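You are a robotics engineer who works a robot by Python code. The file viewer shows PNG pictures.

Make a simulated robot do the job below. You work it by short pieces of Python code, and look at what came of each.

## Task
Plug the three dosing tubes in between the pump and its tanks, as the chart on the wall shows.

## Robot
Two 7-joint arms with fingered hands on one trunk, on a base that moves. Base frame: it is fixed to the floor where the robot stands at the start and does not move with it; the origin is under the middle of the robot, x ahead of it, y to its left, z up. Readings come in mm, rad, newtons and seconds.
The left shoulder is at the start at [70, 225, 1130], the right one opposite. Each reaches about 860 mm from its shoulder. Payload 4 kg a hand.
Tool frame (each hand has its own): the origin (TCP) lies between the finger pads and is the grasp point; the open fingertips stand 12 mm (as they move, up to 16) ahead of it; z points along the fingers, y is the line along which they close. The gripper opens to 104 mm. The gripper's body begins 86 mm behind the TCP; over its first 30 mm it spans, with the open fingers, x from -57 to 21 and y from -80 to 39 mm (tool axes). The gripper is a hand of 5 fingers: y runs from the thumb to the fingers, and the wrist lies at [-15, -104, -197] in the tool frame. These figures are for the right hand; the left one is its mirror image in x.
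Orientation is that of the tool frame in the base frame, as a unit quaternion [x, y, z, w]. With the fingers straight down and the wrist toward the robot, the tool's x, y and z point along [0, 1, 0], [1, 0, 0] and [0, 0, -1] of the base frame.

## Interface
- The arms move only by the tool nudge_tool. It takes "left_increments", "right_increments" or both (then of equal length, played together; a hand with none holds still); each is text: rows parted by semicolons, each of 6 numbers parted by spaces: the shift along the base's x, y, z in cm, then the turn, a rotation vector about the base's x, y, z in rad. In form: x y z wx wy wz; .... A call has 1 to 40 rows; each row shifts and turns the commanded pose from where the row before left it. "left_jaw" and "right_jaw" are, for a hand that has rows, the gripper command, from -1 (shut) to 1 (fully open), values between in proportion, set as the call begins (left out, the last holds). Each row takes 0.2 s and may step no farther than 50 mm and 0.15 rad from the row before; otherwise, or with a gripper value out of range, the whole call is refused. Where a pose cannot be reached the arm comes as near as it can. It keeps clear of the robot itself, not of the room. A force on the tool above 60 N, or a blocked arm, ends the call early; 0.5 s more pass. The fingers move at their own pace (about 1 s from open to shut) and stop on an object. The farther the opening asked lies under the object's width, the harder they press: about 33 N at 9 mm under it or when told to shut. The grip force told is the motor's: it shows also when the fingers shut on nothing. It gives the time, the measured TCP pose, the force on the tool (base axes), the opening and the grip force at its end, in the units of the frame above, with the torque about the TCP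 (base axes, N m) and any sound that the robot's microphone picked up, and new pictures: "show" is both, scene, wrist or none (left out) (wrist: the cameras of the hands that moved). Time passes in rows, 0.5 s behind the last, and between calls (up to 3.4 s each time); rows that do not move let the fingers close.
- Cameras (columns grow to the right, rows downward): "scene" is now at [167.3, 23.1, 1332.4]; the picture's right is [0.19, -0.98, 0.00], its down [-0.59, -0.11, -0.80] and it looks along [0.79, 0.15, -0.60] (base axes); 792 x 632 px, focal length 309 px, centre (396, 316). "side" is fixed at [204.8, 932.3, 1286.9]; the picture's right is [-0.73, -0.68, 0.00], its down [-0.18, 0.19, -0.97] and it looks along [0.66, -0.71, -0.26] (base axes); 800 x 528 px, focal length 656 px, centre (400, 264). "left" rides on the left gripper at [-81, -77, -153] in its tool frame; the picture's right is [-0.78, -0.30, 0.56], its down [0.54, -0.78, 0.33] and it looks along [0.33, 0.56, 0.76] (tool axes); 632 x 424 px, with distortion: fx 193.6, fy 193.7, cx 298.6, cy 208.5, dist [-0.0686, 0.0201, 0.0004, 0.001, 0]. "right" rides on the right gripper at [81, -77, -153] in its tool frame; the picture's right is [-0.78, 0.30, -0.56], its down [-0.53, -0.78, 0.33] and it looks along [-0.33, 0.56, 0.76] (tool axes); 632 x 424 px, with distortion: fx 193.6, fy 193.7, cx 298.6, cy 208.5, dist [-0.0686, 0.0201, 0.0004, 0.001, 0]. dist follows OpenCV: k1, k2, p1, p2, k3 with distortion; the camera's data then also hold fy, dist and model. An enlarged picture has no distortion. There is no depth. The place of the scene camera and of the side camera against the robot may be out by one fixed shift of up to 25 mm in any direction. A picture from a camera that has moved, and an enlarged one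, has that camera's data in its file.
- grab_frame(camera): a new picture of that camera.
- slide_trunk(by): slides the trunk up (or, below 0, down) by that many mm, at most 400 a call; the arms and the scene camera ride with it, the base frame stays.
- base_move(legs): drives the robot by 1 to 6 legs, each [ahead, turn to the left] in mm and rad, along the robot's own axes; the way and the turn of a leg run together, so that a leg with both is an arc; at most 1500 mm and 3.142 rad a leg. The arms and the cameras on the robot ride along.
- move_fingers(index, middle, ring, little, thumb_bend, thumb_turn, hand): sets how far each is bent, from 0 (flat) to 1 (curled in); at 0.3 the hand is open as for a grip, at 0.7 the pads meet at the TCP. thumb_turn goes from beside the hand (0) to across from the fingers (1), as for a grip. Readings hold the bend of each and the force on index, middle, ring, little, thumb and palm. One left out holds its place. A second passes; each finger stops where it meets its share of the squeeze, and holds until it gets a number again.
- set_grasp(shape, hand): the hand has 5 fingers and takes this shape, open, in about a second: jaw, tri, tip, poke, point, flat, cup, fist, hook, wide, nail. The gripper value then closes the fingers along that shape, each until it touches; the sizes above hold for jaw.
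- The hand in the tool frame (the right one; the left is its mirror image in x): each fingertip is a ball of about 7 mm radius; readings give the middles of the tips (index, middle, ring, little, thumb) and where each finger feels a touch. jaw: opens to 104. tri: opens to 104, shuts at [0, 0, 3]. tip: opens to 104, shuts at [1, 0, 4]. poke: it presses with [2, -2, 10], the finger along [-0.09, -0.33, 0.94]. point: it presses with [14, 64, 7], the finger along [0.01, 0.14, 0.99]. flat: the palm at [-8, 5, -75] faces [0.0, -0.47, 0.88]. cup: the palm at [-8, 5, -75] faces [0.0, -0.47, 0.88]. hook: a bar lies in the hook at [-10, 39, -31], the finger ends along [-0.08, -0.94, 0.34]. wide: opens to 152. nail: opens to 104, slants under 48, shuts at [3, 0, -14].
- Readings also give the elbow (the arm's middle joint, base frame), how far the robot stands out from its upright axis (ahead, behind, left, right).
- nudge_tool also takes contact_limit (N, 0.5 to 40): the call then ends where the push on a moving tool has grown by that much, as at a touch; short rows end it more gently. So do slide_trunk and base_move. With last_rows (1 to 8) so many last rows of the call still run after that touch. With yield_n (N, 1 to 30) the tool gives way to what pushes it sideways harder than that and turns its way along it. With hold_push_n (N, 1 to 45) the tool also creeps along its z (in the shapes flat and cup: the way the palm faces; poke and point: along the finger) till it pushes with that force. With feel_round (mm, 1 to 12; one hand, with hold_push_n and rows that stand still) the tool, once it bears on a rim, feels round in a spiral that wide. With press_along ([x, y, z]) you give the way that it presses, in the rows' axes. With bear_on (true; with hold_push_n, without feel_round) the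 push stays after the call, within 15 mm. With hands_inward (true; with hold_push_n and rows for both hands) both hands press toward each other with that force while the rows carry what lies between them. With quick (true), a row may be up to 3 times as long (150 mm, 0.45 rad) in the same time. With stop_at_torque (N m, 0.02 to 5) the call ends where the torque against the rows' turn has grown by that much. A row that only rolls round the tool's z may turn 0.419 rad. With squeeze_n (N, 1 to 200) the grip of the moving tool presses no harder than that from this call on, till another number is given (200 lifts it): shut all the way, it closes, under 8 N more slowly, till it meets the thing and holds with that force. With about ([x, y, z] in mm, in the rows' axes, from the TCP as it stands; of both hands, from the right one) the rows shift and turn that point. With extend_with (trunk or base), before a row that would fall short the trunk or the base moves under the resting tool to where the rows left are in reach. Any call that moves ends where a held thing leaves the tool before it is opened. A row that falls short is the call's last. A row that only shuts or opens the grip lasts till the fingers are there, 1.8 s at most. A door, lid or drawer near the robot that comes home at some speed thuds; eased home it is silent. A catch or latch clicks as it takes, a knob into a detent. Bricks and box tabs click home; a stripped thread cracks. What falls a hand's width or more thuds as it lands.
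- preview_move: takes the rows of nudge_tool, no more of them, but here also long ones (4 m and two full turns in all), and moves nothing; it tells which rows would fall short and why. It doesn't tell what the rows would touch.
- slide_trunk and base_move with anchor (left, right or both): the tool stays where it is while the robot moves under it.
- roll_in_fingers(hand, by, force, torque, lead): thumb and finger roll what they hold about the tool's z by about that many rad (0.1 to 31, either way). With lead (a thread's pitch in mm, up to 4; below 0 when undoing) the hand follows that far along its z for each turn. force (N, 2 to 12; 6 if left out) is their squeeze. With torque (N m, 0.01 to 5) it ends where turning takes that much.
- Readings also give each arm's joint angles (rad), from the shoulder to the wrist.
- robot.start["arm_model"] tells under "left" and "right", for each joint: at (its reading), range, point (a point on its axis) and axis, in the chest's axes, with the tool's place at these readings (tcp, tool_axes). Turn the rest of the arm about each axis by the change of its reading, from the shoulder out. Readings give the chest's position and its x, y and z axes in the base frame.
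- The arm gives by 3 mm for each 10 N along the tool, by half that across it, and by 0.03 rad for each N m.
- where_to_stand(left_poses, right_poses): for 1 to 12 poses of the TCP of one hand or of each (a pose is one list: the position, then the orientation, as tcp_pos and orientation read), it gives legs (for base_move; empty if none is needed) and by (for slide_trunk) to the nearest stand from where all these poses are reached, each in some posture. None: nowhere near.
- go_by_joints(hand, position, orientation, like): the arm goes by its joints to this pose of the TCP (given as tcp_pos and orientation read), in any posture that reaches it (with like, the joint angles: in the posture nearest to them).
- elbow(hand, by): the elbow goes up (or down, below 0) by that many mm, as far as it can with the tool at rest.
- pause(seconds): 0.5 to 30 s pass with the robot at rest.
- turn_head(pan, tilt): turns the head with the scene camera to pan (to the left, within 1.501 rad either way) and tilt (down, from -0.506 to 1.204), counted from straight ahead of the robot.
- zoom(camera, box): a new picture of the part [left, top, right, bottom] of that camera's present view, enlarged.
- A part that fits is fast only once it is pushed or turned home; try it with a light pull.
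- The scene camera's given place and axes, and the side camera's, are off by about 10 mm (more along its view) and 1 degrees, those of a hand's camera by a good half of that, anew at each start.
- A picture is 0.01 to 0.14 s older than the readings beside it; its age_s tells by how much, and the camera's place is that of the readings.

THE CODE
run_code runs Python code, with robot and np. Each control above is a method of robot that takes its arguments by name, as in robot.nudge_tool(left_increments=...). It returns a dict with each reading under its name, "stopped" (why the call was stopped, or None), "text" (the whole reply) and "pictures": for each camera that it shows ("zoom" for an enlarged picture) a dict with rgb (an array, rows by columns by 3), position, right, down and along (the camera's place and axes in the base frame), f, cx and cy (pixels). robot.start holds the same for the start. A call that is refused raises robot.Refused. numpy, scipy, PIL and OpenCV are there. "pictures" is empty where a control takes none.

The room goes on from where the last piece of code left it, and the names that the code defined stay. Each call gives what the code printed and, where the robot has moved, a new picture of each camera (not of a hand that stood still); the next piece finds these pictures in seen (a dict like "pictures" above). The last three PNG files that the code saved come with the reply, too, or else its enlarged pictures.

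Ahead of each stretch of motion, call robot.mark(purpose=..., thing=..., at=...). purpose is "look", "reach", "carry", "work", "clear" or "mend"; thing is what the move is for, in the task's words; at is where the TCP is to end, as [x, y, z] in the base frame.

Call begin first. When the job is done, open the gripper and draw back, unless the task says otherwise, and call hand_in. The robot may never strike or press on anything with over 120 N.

Request:
begin()

```text
The code runs in /workdir/runs/start0.
time: 0.0
left_tcp_pos: [442.7, 271.1, 1221.3]
left_orientation: [0.707, 0.707, 0.0, 0.0]
left_contact_force: [-0.1, -0.4, -0.7]
left_ft_torque: [-0.02, 0.0, 0.01]
left_grip_width: 103.5
left_grasp_force: 0.0
left_shape: jaw
left_bend: [0.3, 0.3, 0.3, 0.3, 0.3, 0.97]
left_finger forces: [0.0, 0.0, 0.1, 0.0, 0.0, 0.0]
left_fingertips: [[-5.9, 58.6, 3.2], [10.7, 59.1, 3.3], [27.8, 59.9, -0.3], [42.7, 56.4, -19.3], [0.2, -59.3, 1.8]]
left_joint angles: [-0.113, 2.222, 0.745, 1.927, 1.967, -1.307, 0.757]
left_elbow: [110.6, 479.0, 1337.5]
right_tcp_pos: [517.6, -103.8, 1267.0]
right_orientation: [0.707, 0.707, 0.0, -0.001]
right_contact_force: [0.5, 0.3, 0.6]
right_ft_torque: [0.0, -0.03, -0.02]
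right_grip_width: 103.6
right_grasp_force: 0.0
right_shape: jaw
right_bend: [0.3, 0.3, 0.3, 0.3, 0.3, 0.97]
right_finger forces: [0.1, 0.0, 0.0, 0.1, 0.0, 0.0]
right_fingertips: [[6.4, 58.1, 2.8], [-11.4, 59.8, 4.6], [-27.9, 59.2, -0.1], [-43.5, 57.2, -18.7], [-0.3, -59.6, 2.2]]
right_joint angles: [2.286, 0.515, -1.487, 1.527, -1.515, 1.691, -2.122]
right_elbow: [291.8, -373.3, 1324.8]
trunk travel left (down, up): [-625.0, 315.0]
robot x, y, heading: [0.9, 1.9, -0.002]
stands out: [593.0, 270.0, 560.0, 439.0]
chest position: [-0.1, 0.4, 1130.1]
chest axes: [[1.0, 0.0, -0.0002], [0.0, 1.0, -0.0001], [0.0002, 0.0001, 1.0]]
head pan, tilt: [0.194, 0.639]
at 0 s; pictures: scene, right, left, side
```

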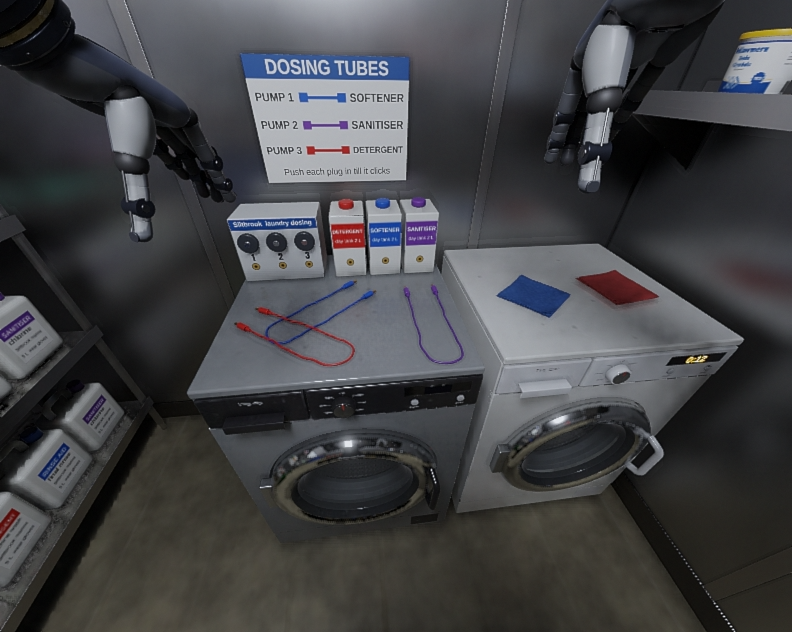

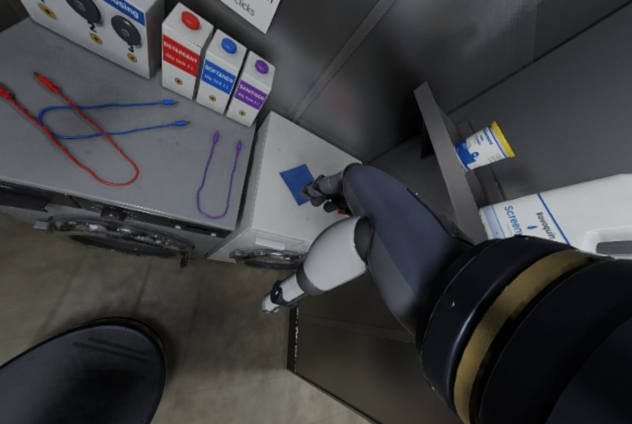

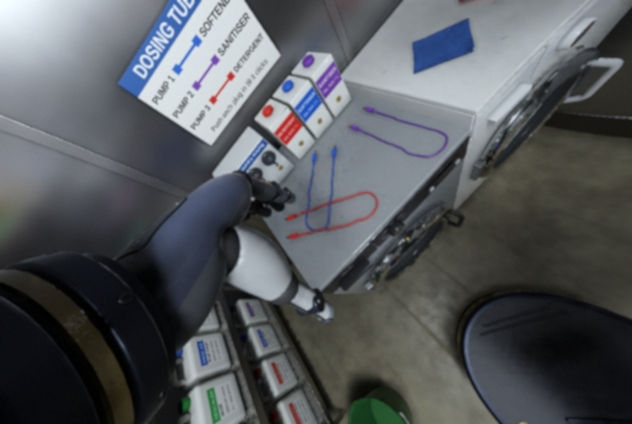

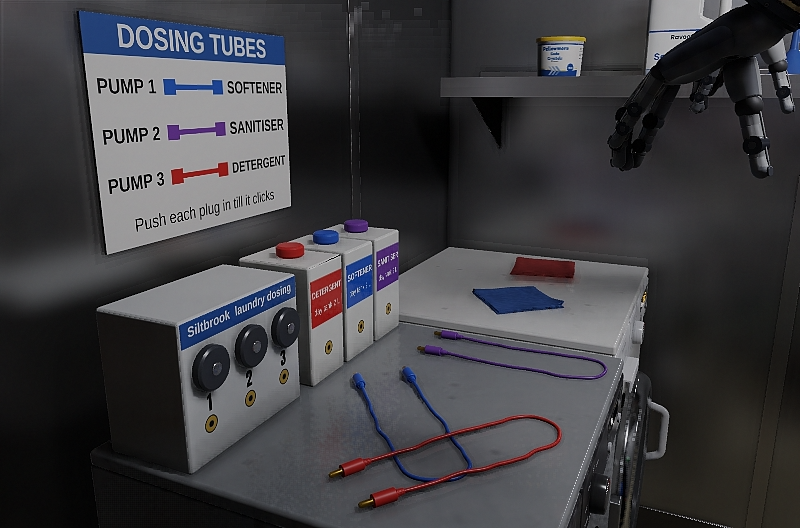

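```python
import numpy as np, json
from PIL import Image
print(robot.start.keys())
for k,v in robot.start['pictures'].items():
    print(k,{a:(b if a!='rgb' else b.shape) for a,b in v.items()})
print(robot.start['arm_model'])
Z={}
def zoom(name,cam,box,save=True):
    r=robot.zoom(camera=cam,box=box); p=r['pictures']['zoom']; Z[name]=p
    if save: Image.fromarray(p['rgb']).save(name+'.png')
    print(name,{a:(b if a!='rgb' else b.shape) for a,b in p.items()})
    return p
zoom('a','scene',[220,190,340,290]);zoom('b','scene',[325,190,445,290]);zoom('c','scene',[220,260,480,380])
```

```text
dict_keys(['stopped', 'text', 'time', 'left_tcp_pos', 'left_orientation', 'left_contact_force', 'left_ft_torque', 'left_grip_width', 'left_grasp_force', 'left_shape', 'left_bend', 'left_finger forces', 'left_fingertips', 'left_joint angles', 'left_elbow', 'right_tcp_pos', 'right_orientation', 'right_contact_force', 'right_ft_torque', 'right_grip_width', 'right_grasp_force', 'right_shape', 'right_bend', 'right_finger forces', 'right_fingertips', 'right_joint angles', 'right_elbow', 'trunk travel left (down, up)', 'robot x, y, heading', 'stands out', 'chest position', 'chest axes', 'head pan, tilt', 'pictures', 'arm_model'])
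scene {'position': array([ 167.3,   23.1, 1332.4]), 'right': array([ 0.1922, -0.9814,  0.    ]), 'down': array([-0.5855, -0.1147, -0.8025]), 'along': array([ 0.7876,  0.1542, -0.5966]), 'f': 308.6, 'cx': 396.0, 'cy': 316.0, 'age_s': 0.046, 'rgb': (632, 792, 3)}
right {'position': array([ 440.9,  -21.8, 1420.2]), 'right': array([ 0.2957, -0.7769,  0.5558]), 'down': array([-0.7779, -0.5336, -0.332 ]), 'along': array([ 0.5545, -0.3341, -0.7621]), 'f': 193.6, 'cx': 298.6, 'cy': 208.5, 'fy': 193.7, 'dist': array([-0.0686,  0.0201,  0.0004,  0.001 ,  0.    ]), 'model': 'radial', 'age_s': 0.028, 'rgb': (424, 632, 3)}
left {'position': array([ 366. ,  189.2, 1375.8]), 'right': array([-0.2958, -0.7774, -0.5551]), 'down': array([-0.7775,  0.5336, -0.3329]), 'along': array([ 0.555 ,  0.3331, -0.7623]), 'f': 193.6, 'cx': 298.6, 'cy': 208.5, 'fy': 193.7, 'dist': array([-0.0686,  0.0201,  0.0004,  0.001 ,  0.    ]), 'model': 'radial', 'age_s': 0.03, 'rgb': (424, 632, 3)}
side {'position': array([ 204.8,  932.3, 1286.9]), 'right': array([-0.7322, -0.6811,  0.    ]), 'down': array([-0.1769,  0.1902, -0.9657]), 'along': array([ 0.6577, -0.7071, -0.2597]), 'f': 656.0, 'cx': 400.0, 'cy': 264.0, 'age_s': 0.112, 'rgb': (528, 800, 3)}
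{'left': {'at': [-0.11345, 2.22215, 0.74595, 1.92684, 1.96629, -1.30743, 0.758], 'range': [[-1.15192, 2.96706], [-0.40143, 2.56563], [-2.56563, 2.56563], [0.03491, 2.51327], [-2.86234, 2.86234], [-2.00713, 2.00713], [-3.00197, 3.00197]], 'point': [[69.8, 154.9, 0.1], [69.8, 224.9, 0.1], [76.6, 303.6, 59.7], [108.2, 479.1, 208.0], [186.2, 425.4, 243.7], [337.4, 285.6, 289.0], [370.5, 285.7, 245.1]], 'axis': [[0.0, -1.0, -0.0001], [0.9936, 0.0, -0.113], [-0.0685, -0.7952, -0.6024], [0.6084, 0.4453, -0.657], [-0.7172, 0.6629, -0.2149], [-0.548, -0.727, -0.4138], [-0.6023, -0.0003, 0.7983]], 'slides': [False, False, False, False, False, False, False], 'tcp': [442.0, 270.7, 91.9], 'tool_axes': [[-0.0011, 1.0, -0.0004], [1.0, 0.0011, 0.0006], [0.0006, -0.0004, -1.0]]}, 'right': {'at': [2.28603, 0.51435, -1.48615, 1.52699, -1.51442, 1.6921, -2.1218], 'range': [[-1.15192, 2.96706], [-0.40143, 2.56563], [-2.56563, 2.56563], [0.03491, 2.51327], [-2.86234, 2.86234], [-2.00713, 2.00713], [-3.00197, 3.00197]], 'point': [[69.8, -155.1, 0.1], [69.8, -225.1, 0.1], [134.9, -273.8, 56.6], [293.0, -370.1, 196.2], [339.9, -296.8, 247.9], [412.2, -118.7, 334.3], [445.3, -118.7, 290.4]], 'axis': [[0.0, -1.0, -0.0001], [0.6559, 0.0001, -0.7549], [0.6572, -0.492, 0.571], [-0.6849, -0.0736, 0.7249], [0.343, 0.8452, 0.4099], [-0.6805, 0.5244, -0.5118], [0.6013, 0.0004, -0.799]], 'slides': [False, False, False, False, False, False, False], 'tcp': [516.5, -103.6, 137.0], 'tool_axes': [[0.0006, 1.0, 0.001], [1.0, -0.0006, -0.0006], [-0.0006, 0.001, -1.0]]}}
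a {'position': array([ 167.3,   23.1, 1332.4]), 'right': array([ 0.1922, -0.9814,  0.    ]), 'down': array([-0.5855, -0.1147, -0.8025]), 'along': array([ 0.7876,  0.1542, -0.5966]), 'f': 1950.1, 'cx': 1129.1, 'cy': 796.3, 'age_s': 0.046, 'rgb': (632, 792, 3)}
b {'position': array([ 167.3,   23.1, 1332.4]), 'right': array([ 0.1922, -0.9814,  0.    ]), 'down': array([-0.5855, -0.1147, -0.8025]), 'along': array([ 0.7876,  0.1542, -0.5966]), 'f': 1950.1, 'cx': 465.5, 'cy': 796.3, 'age_s': 0.046, 'rgb': (632, 792, 3)}
c {'position': array([ 167.3,   23.1, 1332.4]), 'right': array([ 0.1922, -0.9814,  0.    ]), 'down': array([-0.5855, -0.1147, -0.8025]), 'along': array([ 0.7876,  0.1542, -0.5966]), 'f': 939.9, 'cx': 536.1, 'cy': 303.8, 'age_s': 0.046, 'rgb': (632, 792, 3)}
at 0 s; pictures: a.png, b.png, c.png
```

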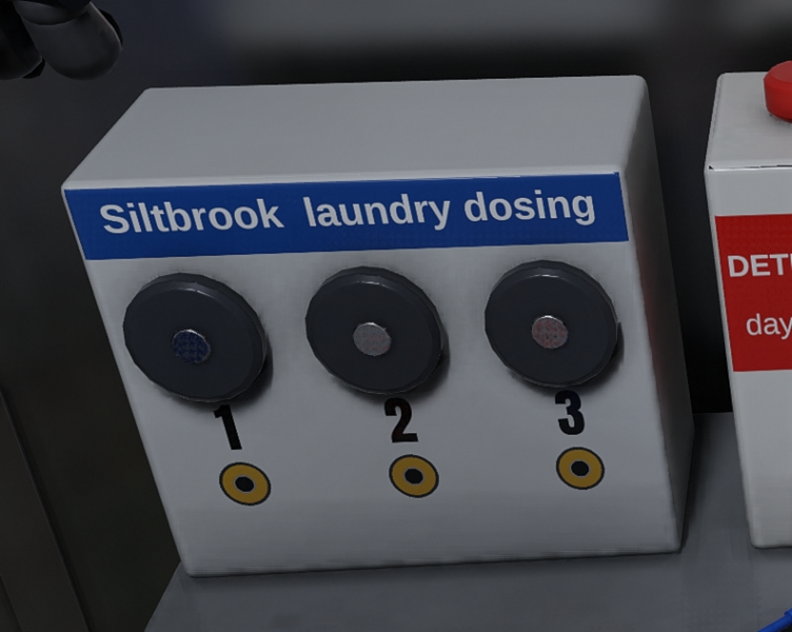

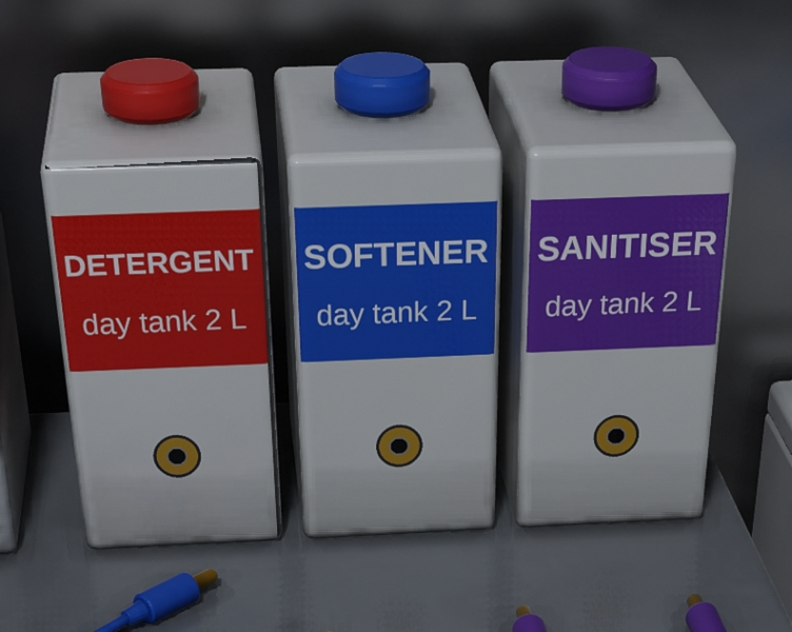

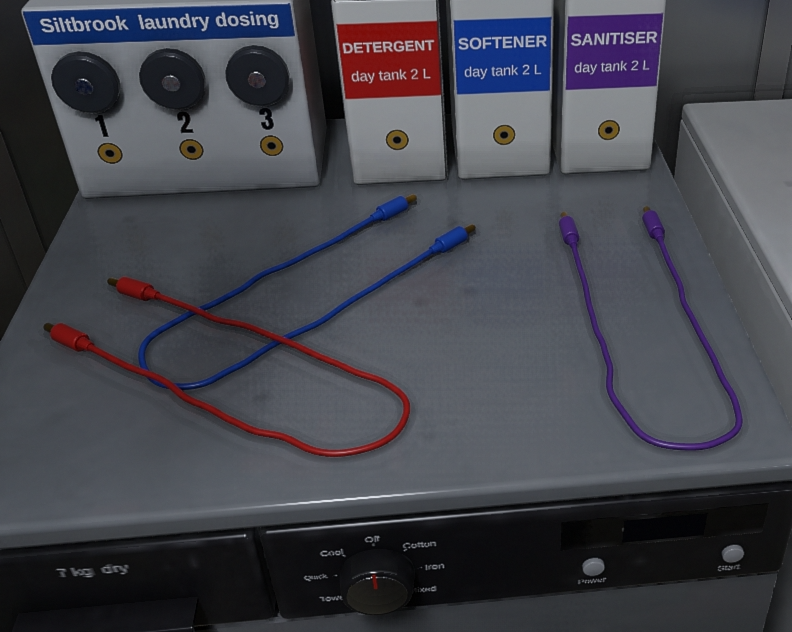

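```python
zoom('d','side',[170,300,410,460]);zoom('e','side',[310,420,510,528]);zoom('f','side',[330,310,500,410])
```

```text
d {'position': array([ 204.8,  932.3, 1286.9]), 'right': array([-0.7322, -0.6811,  0.    ]), 'down': array([-0.1769,  0.1902, -0.9657]), 'along': array([ 0.6577, -0.7071, -0.2597]), 'f': 2164.8, 'cx': 763.0, 'cy': -118.8, 'age_s': 0.112, 'rgb': (528, 800, 3)}
e {'position': array([ 204.8,  932.3, 1286.9]), 'right': array([-0.7322, -0.6811,  0.    ]), 'down': array([-0.1769,  0.1902, -0.9657]), 'along': array([ 0.6577, -0.7071, -0.2597]), 'f': 2624.0, 'cx': 360.0, 'cy': -528.0, 'age_s': 0.112, 'rgb': (528, 800, 3)}
f {'position': array([ 204.8,  932.3, 1286.9]), 'right': array([-0.7322, -0.6811,  0.    ]), 'down': array([-0.1769,  0.1902, -0.9657]), 'along': array([ 0.6577, -0.7071, -0.2597]), 'f': 3087.1, 'cx': 329.4, 'cy': -187.8, 'age_s': 0.112, 'rgb': (528, 800, 3)}
at 0 s; pictures: d.png, e.png, f.png
```

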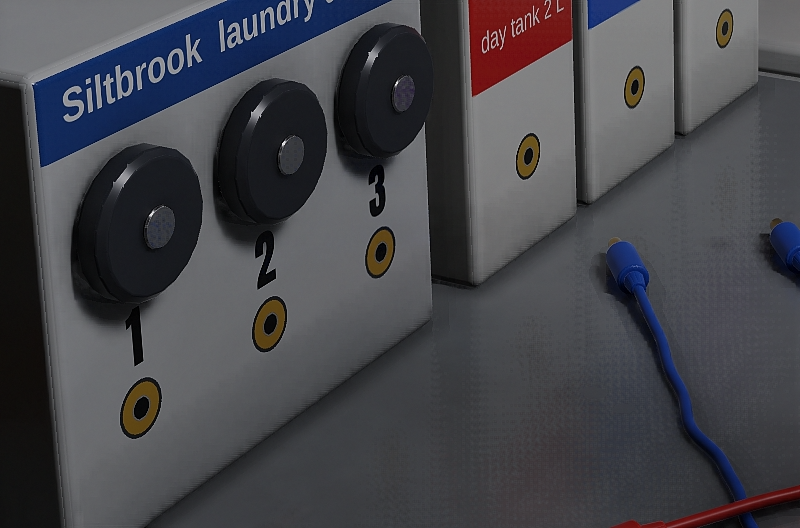

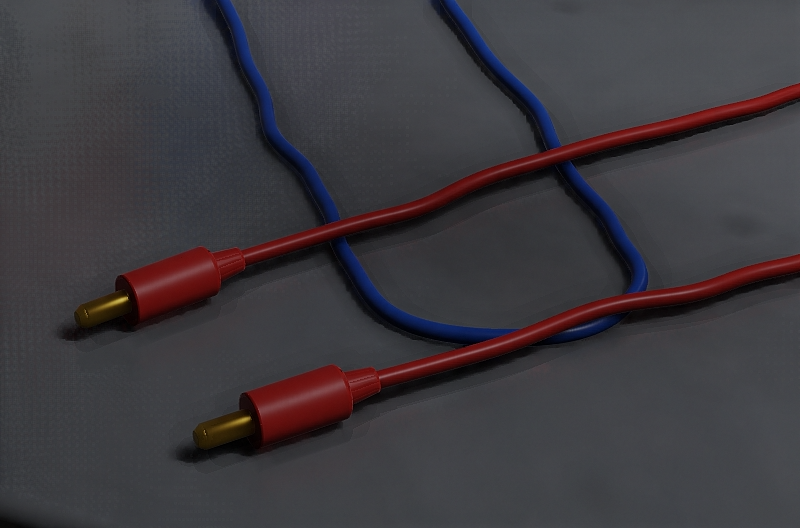

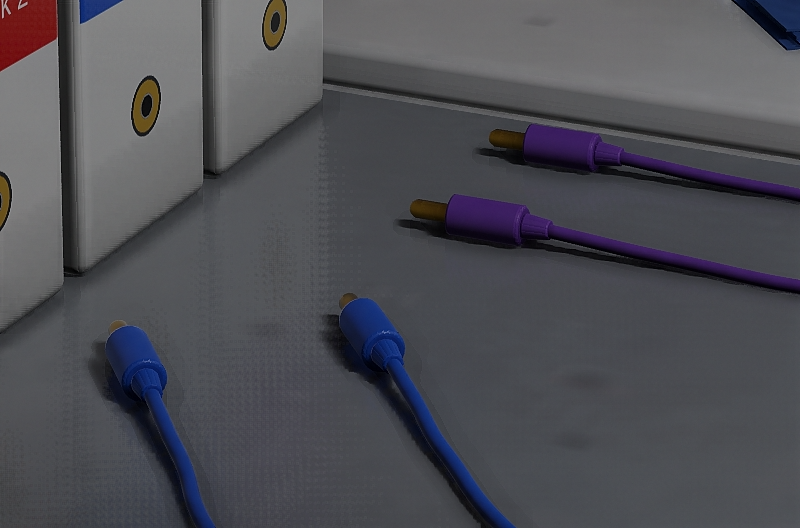

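```python
zoom('g','scene',[228,295,298,350]);zoom('h','scene',[330,270,390,315]);zoom('i','scene',[390,270,450,315])
```

```text
g {'position': array([ 167.3,   23.1, 1332.4]), 'right': array([ 0.1922, -0.9814,  0.    ]), 'down': array([-0.5855, -0.1147, -0.8025]), 'along': array([ 0.7876,  0.1542, -0.5966]), 'f': 3491.2, 'cx': 1900.8, 'cy': 242.5, 'age_s': 0.046, 'rgb': (632, 792, 3)}
h {'position': array([ 167.3,   23.1, 1332.4]), 'right': array([ 0.1922, -0.9814,  0.    ]), 'down': array([-0.5855, -0.1147, -0.8025]), 'along': array([ 0.7876,  0.1542, -0.5966]), 'f': 4073.0, 'cx': 871.2, 'cy': 626.2, 'age_s': 0.046, 'rgb': (632, 792, 3)}
i {'position': array([ 167.3,   23.1, 1332.4]), 'right': array([ 0.1922, -0.9814,  0.    ]), 'down': array([-0.5855, -0.1147, -0.8025]), 'along': array([ 0.7876,  0.1542, -0.5966]), 'f': 4073.0, 'cx': 79.2, 'cy': 626.2, 'age_s': 0.046, 'rgb': (632, 792, 3)}
at 0 s; pictures: g.png, h.png, i.png
```

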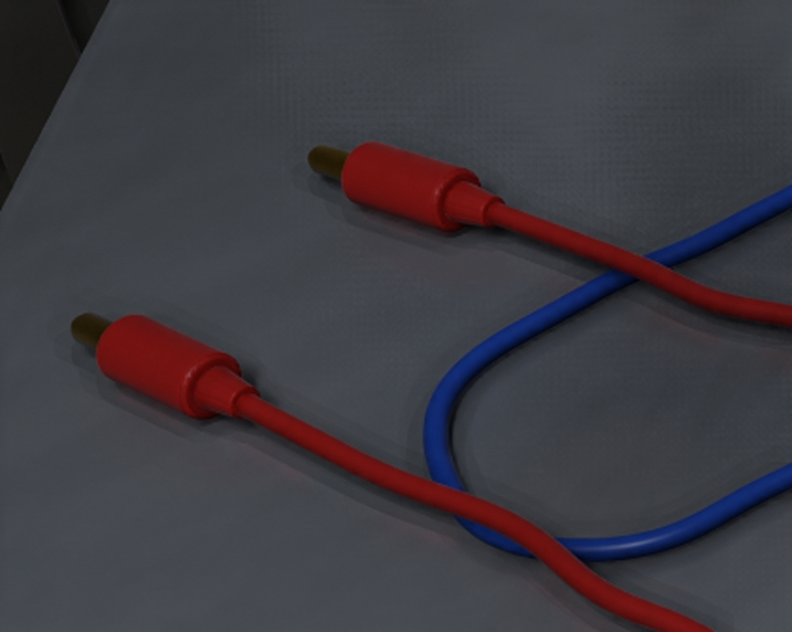

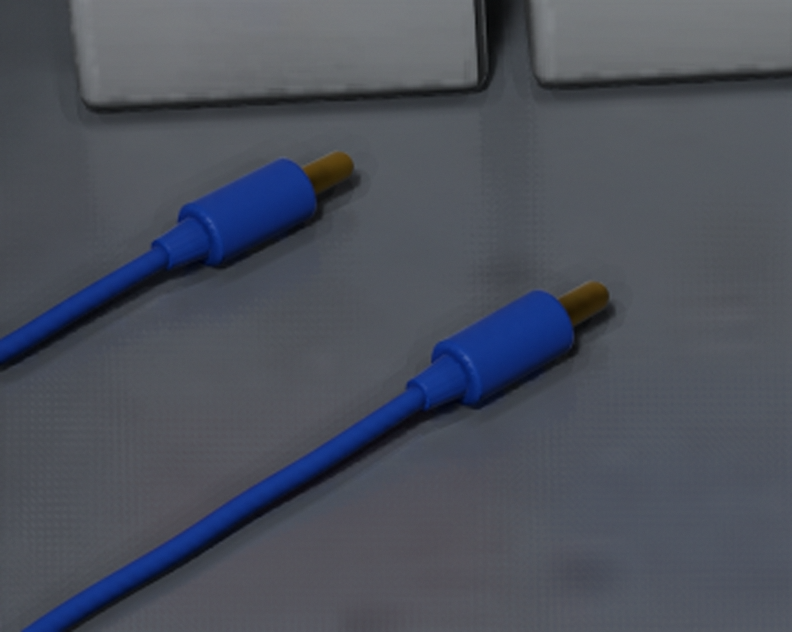

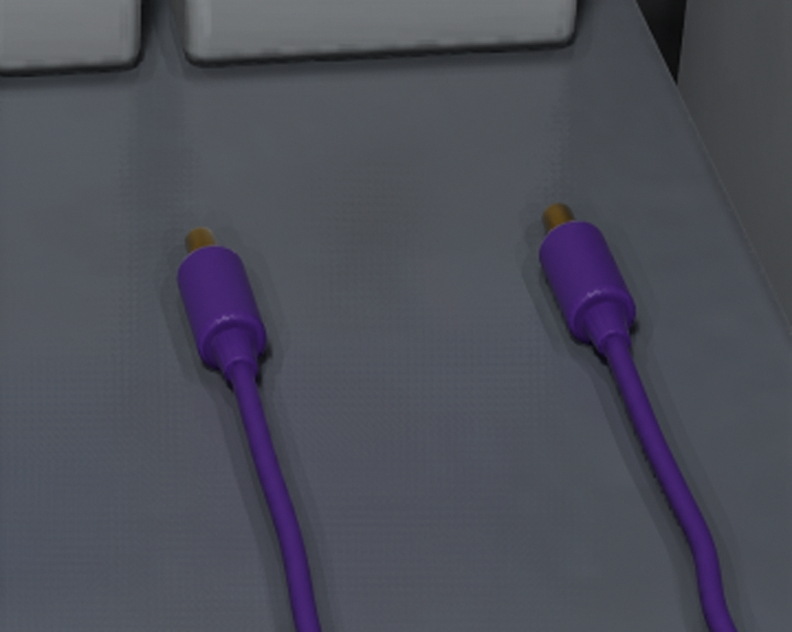

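```python
zoom('j','right',[20,0,280,150]);zoom('k','left',[250,60,400,190]);zoom('l','left',[260,170,400,260])
for c,n in [('right','m'),]:
    zoom(n,c,[0,50,110,130],save=False)
```

```text
j {'position': array([ 440.9,  -21.8, 1420.2]), 'right': array([ 0.2957, -0.7769,  0.5558]), 'down': array([-0.7779, -0.5336, -0.332 ]), 'along': array([ 0.5545, -0.3341, -0.7621]), 'f': 444.2, 'cx': 675.0, 'cy': 529.3, 'age_s': 0.028, 'rgb': (421, 632, 3)}
k {'position': array([ 366. ,  189.2, 1375.8]), 'right': array([-0.2958, -0.7774, -0.5551]), 'down': array([-0.7775,  0.5336, -0.3329]), 'along': array([ 0.555 ,  0.3331, -0.7623]), 'f': 594.5, 'cx': 230.8, 'cy': 478.1, 'age_s': 0.03, 'rgb': (421, 632, 3)}
l {'position': array([ 366. ,  189.2, 1375.8]), 'right': array([-0.2958, -0.7774, -0.5551]), 'down': array([-0.7775,  0.5336, -0.3329]), 'along': array([ 0.555 ,  0.3331, -0.7623]), 'f': 859.4, 'cx': 172.6, 'cy': 181.0, 'age_s': 0.03, 'rgb': (421, 632, 3)}
m {'position': array([ 440.9,  -21.8, 1420.2]), 'right': array([ 0.2957, -0.7769,  0.5558]), 'down': array([-0.7779, -0.5336, -0.332 ]), 'along': array([ 0.5545, -0.3341, -0.7621]), 'f': 938.0, 'cx': 1555.3, 'cy': 818.0, 'age_s': 0.028, 'rgb': (421, 632, 3)}
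at 0 s; pictures: j.png, k.png, l.png
```

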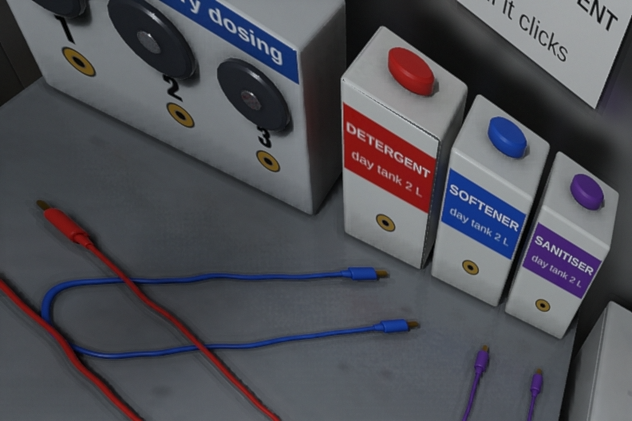

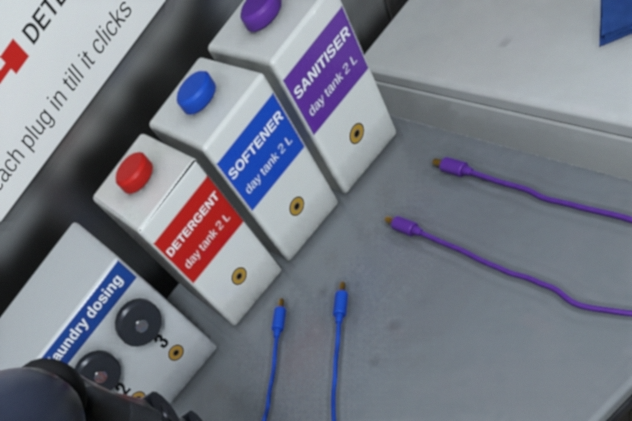

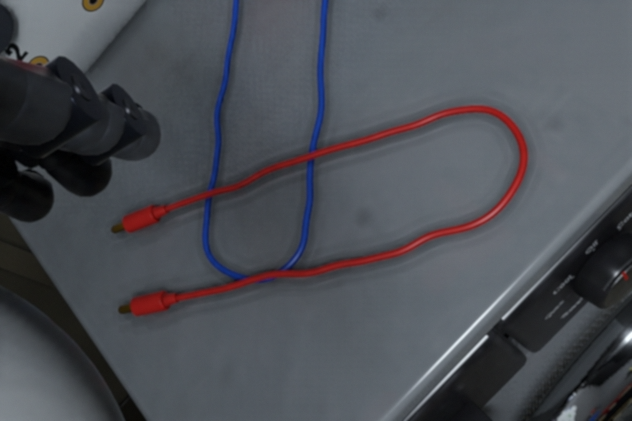

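```python
from scipy.spatial.transform import Rotation as Rot
from scipy.optimize import least_squares
import cv2
np.set_printoptions(precision=2,suppress=True,linewidth=160)
def ray(p,u,v):
    d=p['along']+p['right']*(u-p['cx'])/p['f']+p['down']*(v-p['cy'])/p['f']
    return np.array(p['position'],float),d/np.linalg.norm(d)
def proj(p,X):
    d=np.array(X,float)-p['position']
    z=d@p['along']
    return np.array([p['cx']+p['f']*(d@p['right'])/z,p['cy']+p['f']*(d@p['down'])/z])
def tri(rays):
    A=np.zeros((3,3));b=np.zeros(3)
    for o,d in rays:
        M=np.eye(3)-np.outer(d,d);A+=M;b+=M@o
    X=np.linalg.solve(A,b)
    return X,[float(np.linalg.norm(np.cross(X-o,d))) for o,d in rays]
obs={
'P1':[('a',245,484),('d',141,407.5),('j',79,62)],
'P2':[('a',413.5,476),('d',269.5,324),('j',180,115)],
'P3':[('a',580,468),('d',380.5,252),('j',268,161),('k',176,352.5)],
'TD':[('b',177,456.5),('d',528,156.5),('j',386,222.5),('k',239,276)],
'TS':[('b',399,446),('d',634.5,87),('j',470.5,267.5),('k',296.5,206)],
'TN':[('b',616,436),('d',724.5,28),('j',542.5,305),('k',357,133)],
'R1t':[('g',311,156),('e',78,319),('j',38,202),('l',112,230)],
'R1b':[('g',497,213),('e',243,258),('j',92,246),('l',165,209.5)],
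'R2t':[('g',74,325),('e',196,439),('l',119,309.5)],
'R2b':[('g',248,403),('e',378,380),('l',176,297.5)],
'B1t':[('h',351,162),('f',116,324),('j',388,274.5),('k',282,298)],
'B1b':[('h',161,255),('f',151,392),('j',341,273.5),('k',277,335)],
'B2t':[('h',607,292),('f',347,297),('j',419,324.5),('k',343,282)],
'B2b':[('h',417,396),('f',393,361),('j',374,327.5),('k',339,322)],
'V1t':[('i',198,233),('f',411,207),('j',486,346),('k',386,220)],
'V1b':[('i',240,370),('f',549,229),('j',479,375),('k',422,232)],
'V2t':[('i',556,210),('f',489,137),('j',539.5,369),('k',433,162)],
'V2b':[('i',614,343),('f',622,156),('j',534.5,396),('k',472,171.5)],
}
camof={'a':0,'b':0,'c':0,'g':0,'h':0,'i':0,'d':1,'e':1,'f':1,'j':2,'m':2,'k':3,'l':3}
for k,o in obs.items():
    X,e=tri([ray(Z[n],u,v) for n,u,v in o]);print(k,X,np.array(e))
names=list(obs)
def adj(p,c):
    R=Rot.from_rotvec(c[3:6]).as_matrix()
    q=dict(p);q['position']=p['position']+c[:3]
    for a in('right','down','along'):q[a]=R@p[a]
    return q
def res(x):
    C=x[:24].reshape(4,6);P=x[24:].reshape(-1,3);r=[]
    for i,k in enumerate(names):
        for n,u,v in obs[k]:
            p=adj(Z[n],C[camof[n]]);e=(proj(p,P[i])-[u,v])/p['f']*np.linalg.norm(P[i]-p['position'])
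            r+=list(e/(0.4 if len(k)==2 else 0.9))
    sp=[15,15,4,4];sr=[.012,.012,.007,.007]
    for j in range(4): r+=list(C[j,:3]/sp[j])+list(C[j,3:]/sr[j])
    return np.array(r)
x0=np.r_[np.zeros(24),np.concatenate([tri([ray(Z[n],u,v) for n,u,v in obs[k]])[0] for k in names])]
s=least_squares(res,x0,x_scale='jac');C=s.x[:24].reshape(4,6);PT=dict(zip(names,s.x[24:].reshape(-1,3)))
print(s.cost);print(C[:,:3],np.degrees(C[:,3:]))
for k in names:print(k,PT[k])
for k in ['R1','R2','B1','B2','V1','V2']:
    d=PT[k+'t']-PT[k+'b'];print(k,np.linalg.norm(d),np.degrees(np.arctan2(d[1],d[0])))
```

```text
P1 [874.03 561.07 901.11] [18.72 13.27 12.89]
P2 [896.29 489.33 901.44] [18.49 13.63 12.79]
P3 [919.84 414.07 900.9 ] [21.23 13.67  9.68  7.99]
TD [955.51 299.06 901.47] [20.8  14.43 10.32  7.9 ]
TS [985.65 199.05 902.42] [20.3  14.77 10.44  7.76]
TN [1015.86   99.64  903.39] [19.52 15.14 10.61  7.93]
R1t [737.78 490.87 856.25] [21.31 13.55  9.85  8.09]
R1b [724.57 437.39 858.16] [20.33 14.4  11.08  6.71]
R2t [666.03 508.79 860.08] [17.07 13.11 13.11]
R2b [647.32 456.96 861.69] [16.51 13.63 12.29]
B1t [924.16 273.38 858.45] [21.15 13.87 10.62  7.91]
B1b [877.79 301.83 858.92] [21.08 14.34  9.37  9.82]
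B2t [882.36 204.02 858.87] [20.49 14.54 11.03  7.75]
B2b [835.57 232.51 859.28] [20.36 14.37 10.18  9.01]
V1t [920.08 127.79 859.65] [20.34 15.21 11.52  7.57]
V1b [869.4  109.13 859.48] [20.78 15.14 11.48  8.56]
V2t [945.69  52.74 860.07] [19.25 15.78 11.44  6.96]
V2b [894.41  34.62 860.78] [19.38 16.21 11.75  7.91]
27.14158208584641
[[  2.15 -18.4   -3.99]
 [ 14.12 -11.52   3.73]
 [ -3.71  -0.5   -1.48]
 [  2.55   2.62   1.5 ]] [[-0.56  0.29  0.01]
 [-0.31 -0.14  0.18]
 [ 0.35 -0.01  0.01]
 [-0.14 -0.01  0.13]]
P1 [875.81 551.54 901.7 ]
P2 [898.31 480.27 901.99]
P3 [921.24 408.47 902.19]
TD [958.28 293.94 902.08]
TS [989.58 193.95 902.39]
TN [1021.06   94.32  902.86]
R1t [738.7  483.71 858.93]
R1b [726.68 430.5  860.53]
R2t [672.65 499.35 858.57]
R2b [654.37 447.41 860.06]
B1t [926.69 267.73 859.18]
B1b [879.53 296.44 860.6 ]
B2t [885.44 198.46 859.61]
B2b [838.05 227.03 860.71]
V1t [923.95 122.3  859.84]
V1b [873.21 103.34 859.9 ]
V2t [950.31  47.17 859.87]
V2b [898.89  28.75 860.88]
R1 54.569351201430436 77.26210477911934
R2 55.078870763922914 70.6155629955497
B1 55.23082572620108 -31.33783582972704
B2 55.353309072485736 -31.07649144465916
V1 54.170919700016334 20.49082406297362
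V2 54.62186842563898 19.704262403519877
at 0 s; pictures: none, as the robot has not moved
```

```python
ZA={n:adj(Z[n],C[camof[n]]) for n in camof}
SC=adj(robot.start['pictures']['scene'],C[0]);SD=adj(robot.start['pictures']['side'],C[1])
H=np.radians(17.55);U=np.array([np.cos(H),np.sin(H),0]);V=np.array([-np.sin(H),np.cos(H),0]);W=np.array([0,0,1.])
def uvw(X):return np.array([X@U,X@V,X[2]])
def xyz(u,v,w):return u*U+v*V+w*W
def onplane(p,u,v,n,d):
    o,r=ray(p,u,v);return o+r*(d-o@n)/(r@n)
for k in names:print(k,uvw(PT[k]))
print('hubs')
for a,d in [((191,346),(160,227)),((372,339),(291,155)),((549,332),(403,93))]:
    X,e=tri([ray(ZA['a'],*a),ray(ZA['d'],*d)]);print(uvw(X),e)
print('pump top',uvw(onplane(ZA['a'],63,186,U,1001.5)),uvw(onplane(ZA['a'],626,168,U,1001.5)),'bottom',uvw(onplane(ZA['a'],188,577,U,1001.5)),uvw(onplane(ZA['a'],681,551,U,1001.5)))
print('knob bottom/top/left/right',[uvw(onplane(ZA['a'],*q,U,982)) for q in [(380,393),(367,280),(307,330),(440,345)]])
print('tank top',uvw(onplane(ZA['b'],45,167,U,1001.5)),uvw(onplane(ZA['b'],735,146,U,1001.5)),'bottom',uvw(onplane(ZA['b'],90,548,U,1001.5)),uvw(onplane(ZA['b'],703,516,U,1001.5)))
X,e=tri([ray(ZA['b'],150,74),ray(SD,289.5,246)]);print('cap',uvw(X),e)
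print('washer',[uvw(onplane(SC,*q,W,851)) for q in [(188,392),(484,367),(440,268),(246,282)]])
print('washer2',[uvw(onplane(SC,*q,W,851)) for q in [(503,361),(742,338)]])
print('door',uvw(tri([ray(SC,655,440),ray(SD,665,412)])[0]))
red=[(153,294),(200,312),(245,327),(280,341),(345,372),(385,381),(407,408),(385,443),(335,455),(285,437),(245,427),(180,393),(140,370),(92,346)]
blue=[(373,217),(320,247),(262,274),(240,290),(190,315),(150,335),(141,360),(160,383),(195,386),(235,365),(280,341),(325,320),(360,293),(432,250)]
pur=[(574,246),(585,285),(595,330),(609,365),(611,395),(645,437),(695,448),(738,425),(725,380),(690,315),(680,280),(660,238)]
for t in (red,blue,pur):
    P=np.array([uvw(onplane(ZA['c'],*q,W,856)) for q in t]);print(P[:,:2].round().tolist(),np.linalg.norm(np.diff(P,axis=0),axis=1).sum())
print(robot.start['text'])
```

```text
P1 [1001.36  261.78  901.7 ]
P2 [1001.32  187.04  901.99]
P3 [1001.53  111.67  902.19]
TD [1002.31   -8.7   902.08]
TS [1002.   -113.47  902.39]
TN [1001.97 -217.96  902.86]
R1t [850.17 238.44 858.93]
R1b [822.66 191.34 860.53]
R2t [791.91 273.28 858.57]
R2b [758.83 229.27 860.06]
B1t [964.29 -24.17 859.18]
B1b [927.98  17.43 860.6 ]
B2t [904.07 -77.77 859.61]
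B2b [867.49 -36.24 860.71]
V1t [ 917.83 -162.    859.84]
V1b [ 863.73 -164.77  859.9 ]
V2t [ 920.3  -241.58  859.87]
V2b [ 865.72 -243.64  860.88]
hubs
[986.13 261.63 976.01] [0.11083388707431892, 0.11083388707402506]
[986.42 186.43 976.01] [0.13807965261913752, 0.13807965261888497]
[986.4  111.51 976.31] [0.24655686932275733, 0.24655686932259716]
pump top [1001.5   298.85 1041.07] [1001.5    70.51 1041.58] bottom [1001.5   299.74  854.78] [1001.5    71.28  855.97]
knob bottom/top/left/right [array([982.  , 187.29, 952.7 ]), array([ 982. ,  181.5, 1004.1]), array([982.  , 211.02, 982.91]), array([982.  , 157.52, 973.86])]
tank top [1001.5    36.08 1040.96] [1001.5  -263.42 1041.13] bottom [1001.5    36.79  855.69] [1001.5  -264.44  857.06]
cap [1068.36   -8.72 1058.58] [0.0008477473520844242, 0.0008477473518814681]
washer [array([590.84, 303.35, 851.  ]), array([ 594.75, -286.93,  851.  ]), array([1034.13, -293.1 ,  851.  ]), array([1004.27,  304.57,  851.  ])]
washer2 [array([ 607.59, -333.93,  851.  ]), array([ 621.67, -932.29,  851.  ])]
door [ 543.24 -817.79  531.75]
[[831.0, 198.0], [802.0, 155.0], [778.0, 115.0], [757.0, 86.0], [714.0, 33.0], [701.0, 3.0], [670.0, -14.0], [636.0, 2.0], [628.0, 36.0], [649.0, 71.0], [662.0, 100.0], [703.0, 153.0], [732.0, 188.0], [766.0, 231.0]] 583.250583770046
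[[936.0, 17.0], [889.0, 64.0], [852.0, 111.0], [830.0, 126.0], [798.0, 162.0], [775.0, 189.0], [744.0, 189.0], [716.0, 169.0], [710.0, 143.0], [731.0, 117.0], [757.0, 86.0], [781.0, 52.0], [815.0, 25.0], [875.0, -37.0]] 574.02949744074
[[868.0, -165.0], [807.0, -166.0], [745.0, -164.0], [702.0, -168.0], [668.0, -164.0], [623.0, -180.0], [608.0, -212.0], [627.0, -249.0], [675.0, -252.0], [757.0, -246.0], [806.0, -249.0], [874.0, -246.0]] 571.9748258675011
time: 0.0
left_tcp_pos: [442.7, 271.1, 1221.3]
left_orientation: [0.707, 0.707, 0.0, 0.0]
left_contact_force: [-0.1, -0.4, -0.7]
left_ft_torque: [-0.02, 0.0, 0.01]
left_grip_width: 103.5
left_grasp_force: 0.0
left_shape: jaw
left_bend: [0.3, 0.3, 0.3, 0.3, 0.3, 0.97]
left_finger forces: [0.0, 0.0, 0.1, 0.0, 0.0, 0.0]
left_fingertips: [[-5.9, 58.6, 3.2], [10.7, 59.1, 3.3], [27.8, 59.9, -0.3], [42.7, 56.4, -19.3], [0.2, -59.3, 1.8]]
left_joint angles: [-0.113, 2.222, 0.745, 1.927, 1.967, -1.307, 0.757]
left_elbow: [110.6, 479.0, 1337.5]
right_tcp_pos: [517.6, -103.8, 1267.0]
right_orientation: [0.707, 0.707, 0.0, -0.001]
right_contact_force: [0.5, 0.3, 0.6]
right_ft_torque: [0.0, -0.03, -0.02]
right_grip_width: 103.6
right_grasp_force: 0.0
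right_shape: jaw
right_bend: [0.3, 0.3, 0.3, 0.3, 0.3, 0.97]
right_finger forces: [0.1, 0.0, 0.0, 0.1, 0.0, 0.0]
right_fingertips: [[6.4, 58.1, 2.8], [-11.4, 59.8, 4.6], [-27.9, 59.2, -0.1], [-43.5, 57.2, -18.7], [-0.3, -59.6, 2.2]]
right_joint angles: [2.286, 0.515, -1.487, 1.527, -1.515, 1.691, -2.122]
right_elbow: [291.8, -373.3, 1324.8]
trunk travel left (down, up): [-625.0, 315.0]
robot x, y, heading: [0.9, 1.9, -0.002]
stands out: [593.0, 270.0, 560.0, 439.0]
chest position: [-0.1, 0.4, 1130.1]
chest axes: [[1.0, 0.0, -0.0002], [0.0, 1.0, -0.0001], [0.0002, 0.0001, 1.0]]
head pan, tilt: [0.194, 0.639]
at 0 s; pictures: none, as the robot has not moved
```

```python
def rayd(p,u,v):
    if 'dist' in p:
        K=np.array([[p['f'],0,p['cx']],[0,p['fy'],p['cy']],[0,0,1]])
        x,y=cv2.undistortPointsIter(np.array([[[u,v]]],float),K,np.array(p['dist']),None,None,(3,100,1e-9))[0,0]
        d=p['along']+p['right']*x+p['down']*y
        return np.array(p['position'],float),d/np.linalg.norm(d)
    return ray(p,u,v)
pr=robot.start['pictures']['right'];pl=robot.start['pictures']['left']
for z in (150,250,350):
    print(z)
    for p,qs in((pr,[(0,367),(50,337),(105,319),(140,322),(160,345),(166,380),(155,420)]),(pl,[(632,312),(570,298),(510,292),(475,300),(461,330),(467,375),(495,420)])):
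        o=[]
        for q in qs:
            a,d=rayd(p,*q);o.append((a+d*(z-a[2])/d[2])[:2].round().tolist())
        print(o)
AM=robot.start['arm_model']
def fk(h,q):
    m=AM[h];R=np.eye(3);t=np.zeros(3);pts=[]
    for i in range(7):
        a=np.array(m['axis'][i]);a=a/np.linalg.norm(a);p=np.array(m['point'][i]);pts.append(R@p+t)
        Ri=Rot.from_rotvec(a*(q[i]-m['at'][i])).as_matrix()
        t=R@(p-Ri@p)+t;R=R@Ri
    return R@np.array(m['tcp'])+t,R@np.array(m['tool_axes']).T,pts
for h in AM:
    p,R,pts=fk(h,AM[h]['at']);print(h,p,[np.linalg.norm(pts[i]-pts[j]) for i,j in((1,3),(3,5))],R.T@(pts[5]-p))
    q=np.array(AM[h]['at']);
    for e in (0.035,0.3,0.6,1,1.5):
        q[3]=e;print(e,np.linalg.norm(fk(h,q)[2][5]-pts[1]))
zoom('n','scene',[240,360,520,560])
```

```text
150
[[70.0, 273.0], [157.0, 231.0], [252.0, 117.0], [281.0, -14.0], [221.0, -149.0], [105.0, -253.0], [-24.0, -293.0]]
[[125.0, -278.0], [186.0, -198.0], [255.0, -64.0], [270.0, 66.0], [183.0, 189.0], [36.0, 270.0], [-92.0, 273.0]]
250
[[100.0, 250.0], [179.0, 211.0], [267.0, 106.0], [293.0, -14.0], [238.0, -139.0], [131.0, -235.0], [13.0, -272.0]]
[[145.0, -240.0], [201.0, -167.0], [264.0, -43.0], [277.0, 76.0], [198.0, 189.0], [63.0, 263.0], [-55.0, 266.0]]
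350
[[129.0, 227.0], [202.0, 191.0], [282.0, 95.0], [306.0, -15.0], [256.0, -129.0], [158.0, -217.0], [49.0, -251.0]]
[[165.0, -202.0], [216.0, -135.0], [273.0, -23.0], [285.0, 86.0], [213.0, 189.0], [90.0, 257.0], [-17.0, 260.0]]
left [442.  270.7  91.9] [np.float64(330.62760017881146), np.float64(310.7022529689799)] [  14.94 -104.47 -197.17]
0.035 640.6845111373344
0.3 638.8723195564007
0.6 623.3276750956032
1 580.9557999278067
1.5 495.7571382372802
right [ 516.5 -103.6  137. ] [np.float64(330.60316090442933), np.float64(310.6158560022331)] [ -14.97 -104.41 -197.25]
0.035 640.573190728955
0.3 638.7631140386183
0.6 623.22325627153
1 580.8615387640348
1.5 495.68110895946955
n {'position': array([ 167.3,   23.1, 1332.4]), 'right': array([ 0.19, -0.98,  0.  ]), 'down': array([-0.59, -0.11, -0.8 ]), 'along': array([ 0.79,  0.15, -0.6 ]), 'f': 872.8, 'cx': 441.3, 'cy': -91.3, 'age_s': 0.046, 'rgb': (632, 792, 3)}
at 0 s; pictures: n.png
```

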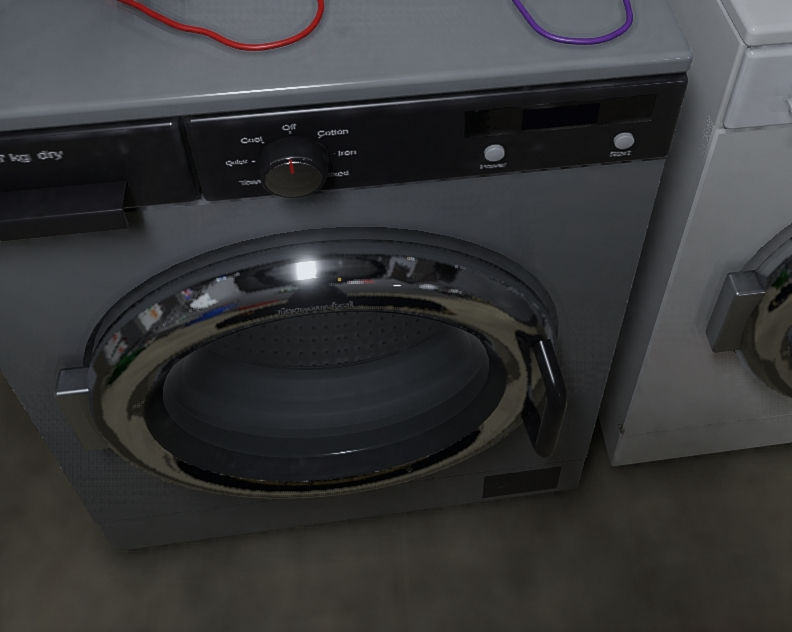

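```python
print('left shelf foot',uvw(onplane(SC,165,426,W,0)),uvw(onplane(SC,20,632,W,0)))
f=uvw(onplane(SC,165,426,W,0))
print([uvw(onplane(SC,*q,V,f[1])) for q in[(22,222),(100,335),(0,412),(140,400)]])
X,e=tri([ray(SC,634,92),ray(SD,441,78)]);print('right shelf',uvw(X),e)
print('washer foot',uvw(onplane(adj(Z['n'],C[0]),120,550,W,0)),uvw(onplane(adj(Z['n'],C[0]),580,490,W,0)))
print('door ring',[uvw(onplane(adj(Z['n'],C[0]),*q,U,555)) for q in[(330,500),(310,250),(85,400),(565,400)]])
def toolR(h,head,th,roll=0):
    # head: pin heading in base frame; th: tilt of fingers toward the pin; roll: wrist outward about the pin
    a=np.array([np.cos(head),np.sin(head),0]);z=-W*np.cos(th)+a*np.sin(th);xx=a*np.cos(th)+W*np.sin(th)
    x=xx if h=='right' else -xx
    R=np.c_[x,np.cross(z,x),z]
    return Rot.from_rotvec(a*(roll if h=='right' else -roll)).as_matrix()@R
def ik(h,P,R,q0,base,wq=0.3):
    Rb=Rot.from_euler('z',base[2]).as_matrix();p=Rb.T@(P-np.array([base[0],base[1],base[3]]));Rc=Rb.T@R
    rg=np.array(AM[h]['range'])
    def r(q):
        a,B,_=fk(h,q);return np.r_[a-p,200*Rot.from_matrix(B@Rc.T).as_rotvec(),wq*(q-q0)]
    s=least_squares(r,np.clip(q0,rg[:,0]+.03,rg[:,1]-.03),bounds=(rg[:,0]+.02,rg[:,1]-.02),max_nfev=60)
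    return s.x,np.linalg.norm(s.fun[:6]),Rb@fk(h,s.x)[2][3]+np.array([base[0],base[1],base[3]])
def wrist(h,P,R):return P+R@np.array([-15 if h=='right' else 15,-104.4,-197.2])
def sh(h,base):return np.array([base[0],base[1],base[3]])+Rot.from_euler('z',base[2]).apply([70,225 if h=='left' else -225,0])
def ax(k):
    d=PT[k+'t']-PT[k+'b'];d[2]=0;return d/np.linalg.norm(d)
th=np.radians(27)
for dh in(-15,0,15):
  b=xyz(280,10,0);base=[b[0],b[1],H+np.radians(dh),1130]
  print('dh',dh)
  for h in('left','right'):
    o=[]
    for k in['B1','B2','R1','R2','V1','V2']:
        a=ax(k);P=PT[k+'t']-33*a;o.append((k,round(np.linalg.norm(wrist(h,P,toolR(h,np.arctan2(a[1],a[0]),th))-sh(h,base)))))
    print(h,o)
    print('   ',[(k,[round(np.linalg.norm(wrist(h,PT[k]-18*U,toolR(h,H,th,np.radians(r)))-sh(h,base))) for r in(0,20,40)]) for k in['P1','P2','P3','TD','TS','TN']])
```

```text
left shelf foot [1149.69  950.69    0.  ] [ 456.79 1047.69    0.  ]
[array([1179.35,  950.69,  990.67]), array([1162.48,  950.69,  565.24]), array([787.38, 950.69, 611.85]), array([1129.66,  950.69,  223.23])]
right shelf [1154.73 -833.36 1319.72] [5.2453126736167155, 5.2453126736167155]
washer foot [602.05 305.07   0.  ] [ 603.86 -295.7     0.  ]
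door ring [array([555.  ,  24.69, 210.51]), array([555.  ,   6.74, 704.6 ]), array([555.  , 223.06, 503.58]), array([ 555.  , -226.36,  391.71])]
dh -15
left [('B1', 450), ('B2', 429), ('R1', 497), ('R2', 415), ('V1', 623), ('V2', 686)]
    [('P1', [481, 476, 483]), ('P2', [495, 480, 476]), ('P3', [519, 496, 481]), ('TD', [578, 542, 513]), ('TS', [642, 599, 560]), ('TN', [715, 667, 621])]
right [('B1', 768), ('B2', 690), ('R1', 576), ('R2', 574), ('V1', 523), ('V2', 508)]
    [('P1', [838, 793, 749]), ('P2', [787, 745, 705]), ('P3', [740, 702, 668]), ('TD', [676, 646, 622]), ('TS', [633, 612, 598]), ('TN', [605, 595, 593])]
dh 0
left [('B1', 510), ('B2', 487), ('R1', 557), ('R2', 474), ('V1', 678), ('V2', 739)]
    [('P1', [539, 532, 534]), ('P2', [555, 539, 532]), ('P3', [580, 556, 540]), ('TD', [638, 603, 574]), ('TS', [700, 659, 621]), ('TN', [772, 726, 680])]
right [('B1', 711), ('B2', 632), ('R1', 527), ('R2', 532), ('V1', 464), ('V2', 448)]
    [('P1', [789, 742, 695]), ('P2', [736, 692, 649]), ('P3', [686, 646, 609]), ('TD', [618, 587, 561]), ('TS', [573, 551, 537]), ('TN', [544, 533, 533])]
dh 15
left [('B1', 568), ('B2', 542), ('R1', 617), ('R2', 534), ('V1', 726), ('V2', 784)]
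    [('P1', [601, 593, 594]), ('P2', [616, 600, 593]), ('P3', [640, 617, 601]), ('TD', [695, 662, 634]), ('TS', [754, 715, 678]), ('TN', [822, 778, 735])]
right [('B1', 651), ('B2', 572), ('R1', 473), ('R2', 483), ('V1', 404), ('V2', 391)]
    [('P1', [733, 684, 636]), ('P2', [678, 632, 589]), ('P3', [627, 586, 548]), ('TD', [558, 525, 500]), ('TS', [512, 490, 479]), ('TN', [485, 476, 480])]
at 0 s; pictures: none, as the robot has not moved
```

```python
th=np.radians(28)
def gpose(h,k,th=th,back=33):
    a=ax(k);return PT[k+'t']-back*a,toolR(h,np.arctan2(a[1],a[0]),th)
def ipose(h,k,r,th=th):return PT[k]-18*U,toolR(h,H,th,np.radians(r))
jobs=[('left','B1','P1',10),('left','B2','TS',25),('right','R1','TD',25),('left','R2','P3',10),('left','V1','P2',10),('right','V2','TN',10)]
out=[]
for v in range(-140,60,20):
  for dh in range(-20,21,4):
    b=xyz(292,v,0);base=[b[0],b[1],H+np.radians(dh),1130]
    d=[]
    for h,g,s_,r in jobs:
        d+=[np.linalg.norm(wrist(h,*gpose(h,g))-sh(h,base)),np.linalg.norm(wrist(h,*ipose(h,s_,r))-sh(h,base))]
    out.append((max(d),v,dh,np.round(d)))
out.sort(key=lambda t:t[0])
for o in out[:8]:print(o)
def quat(R):return Rot.from_matrix(R).as_quat().tolist()
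L=[];Rr=[]
for h,g,s_,r in jobs:
    for P,R in(gpose(h,g),ipose(h,s_,r)):(L if h=='left' else Rr).append(P.tolist()+quat(R))
r=robot.where_to_stand(left_poses=L,right_poses=Rr);print(r['text'])
```

```text
(np.float64(604.158081983447), -100, 4, array([475., 537., 437., 596., 591., 603., 459., 541., 604., 534., 450., 532.]))
(np.float64(605.1233456656864), -120, 8, array([486., 555., 445., 603., 595., 599., 474., 555., 605., 549., 442., 523.]))
(np.float64(608.6082321268723), -80, 0, array([464., 519., 429., 589., 588., 609., 445., 529., 603., 518., 458., 542.]))
(np.float64(611.1930497238233), -140, 12, array([499., 573., 454., 611., 598., 594., 490., 569., 606., 566., 435., 514.]))
(np.float64(611.6615925790375), -140, 8, array([483., 558., 438., 595., 612., 611., 474., 552., 593., 550., 451., 530.]))
(np.float64(614.2104945834967), -60, -4, array([454., 503., 423., 583., 584., 614., 432., 517., 603., 504., 467., 553.]))
(np.float64(614.7755842804618), -120, 4, array([470., 539., 429., 587., 608., 615., 458., 538., 591., 533., 458., 539.]))
(np.float64(617.5315199316125), -60, 0, array([470., 518., 438., 599., 571., 598., 447., 533., 618., 520., 451., 537.]))
legs: None
by: None
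at 0 s; pictures: scene, side
```

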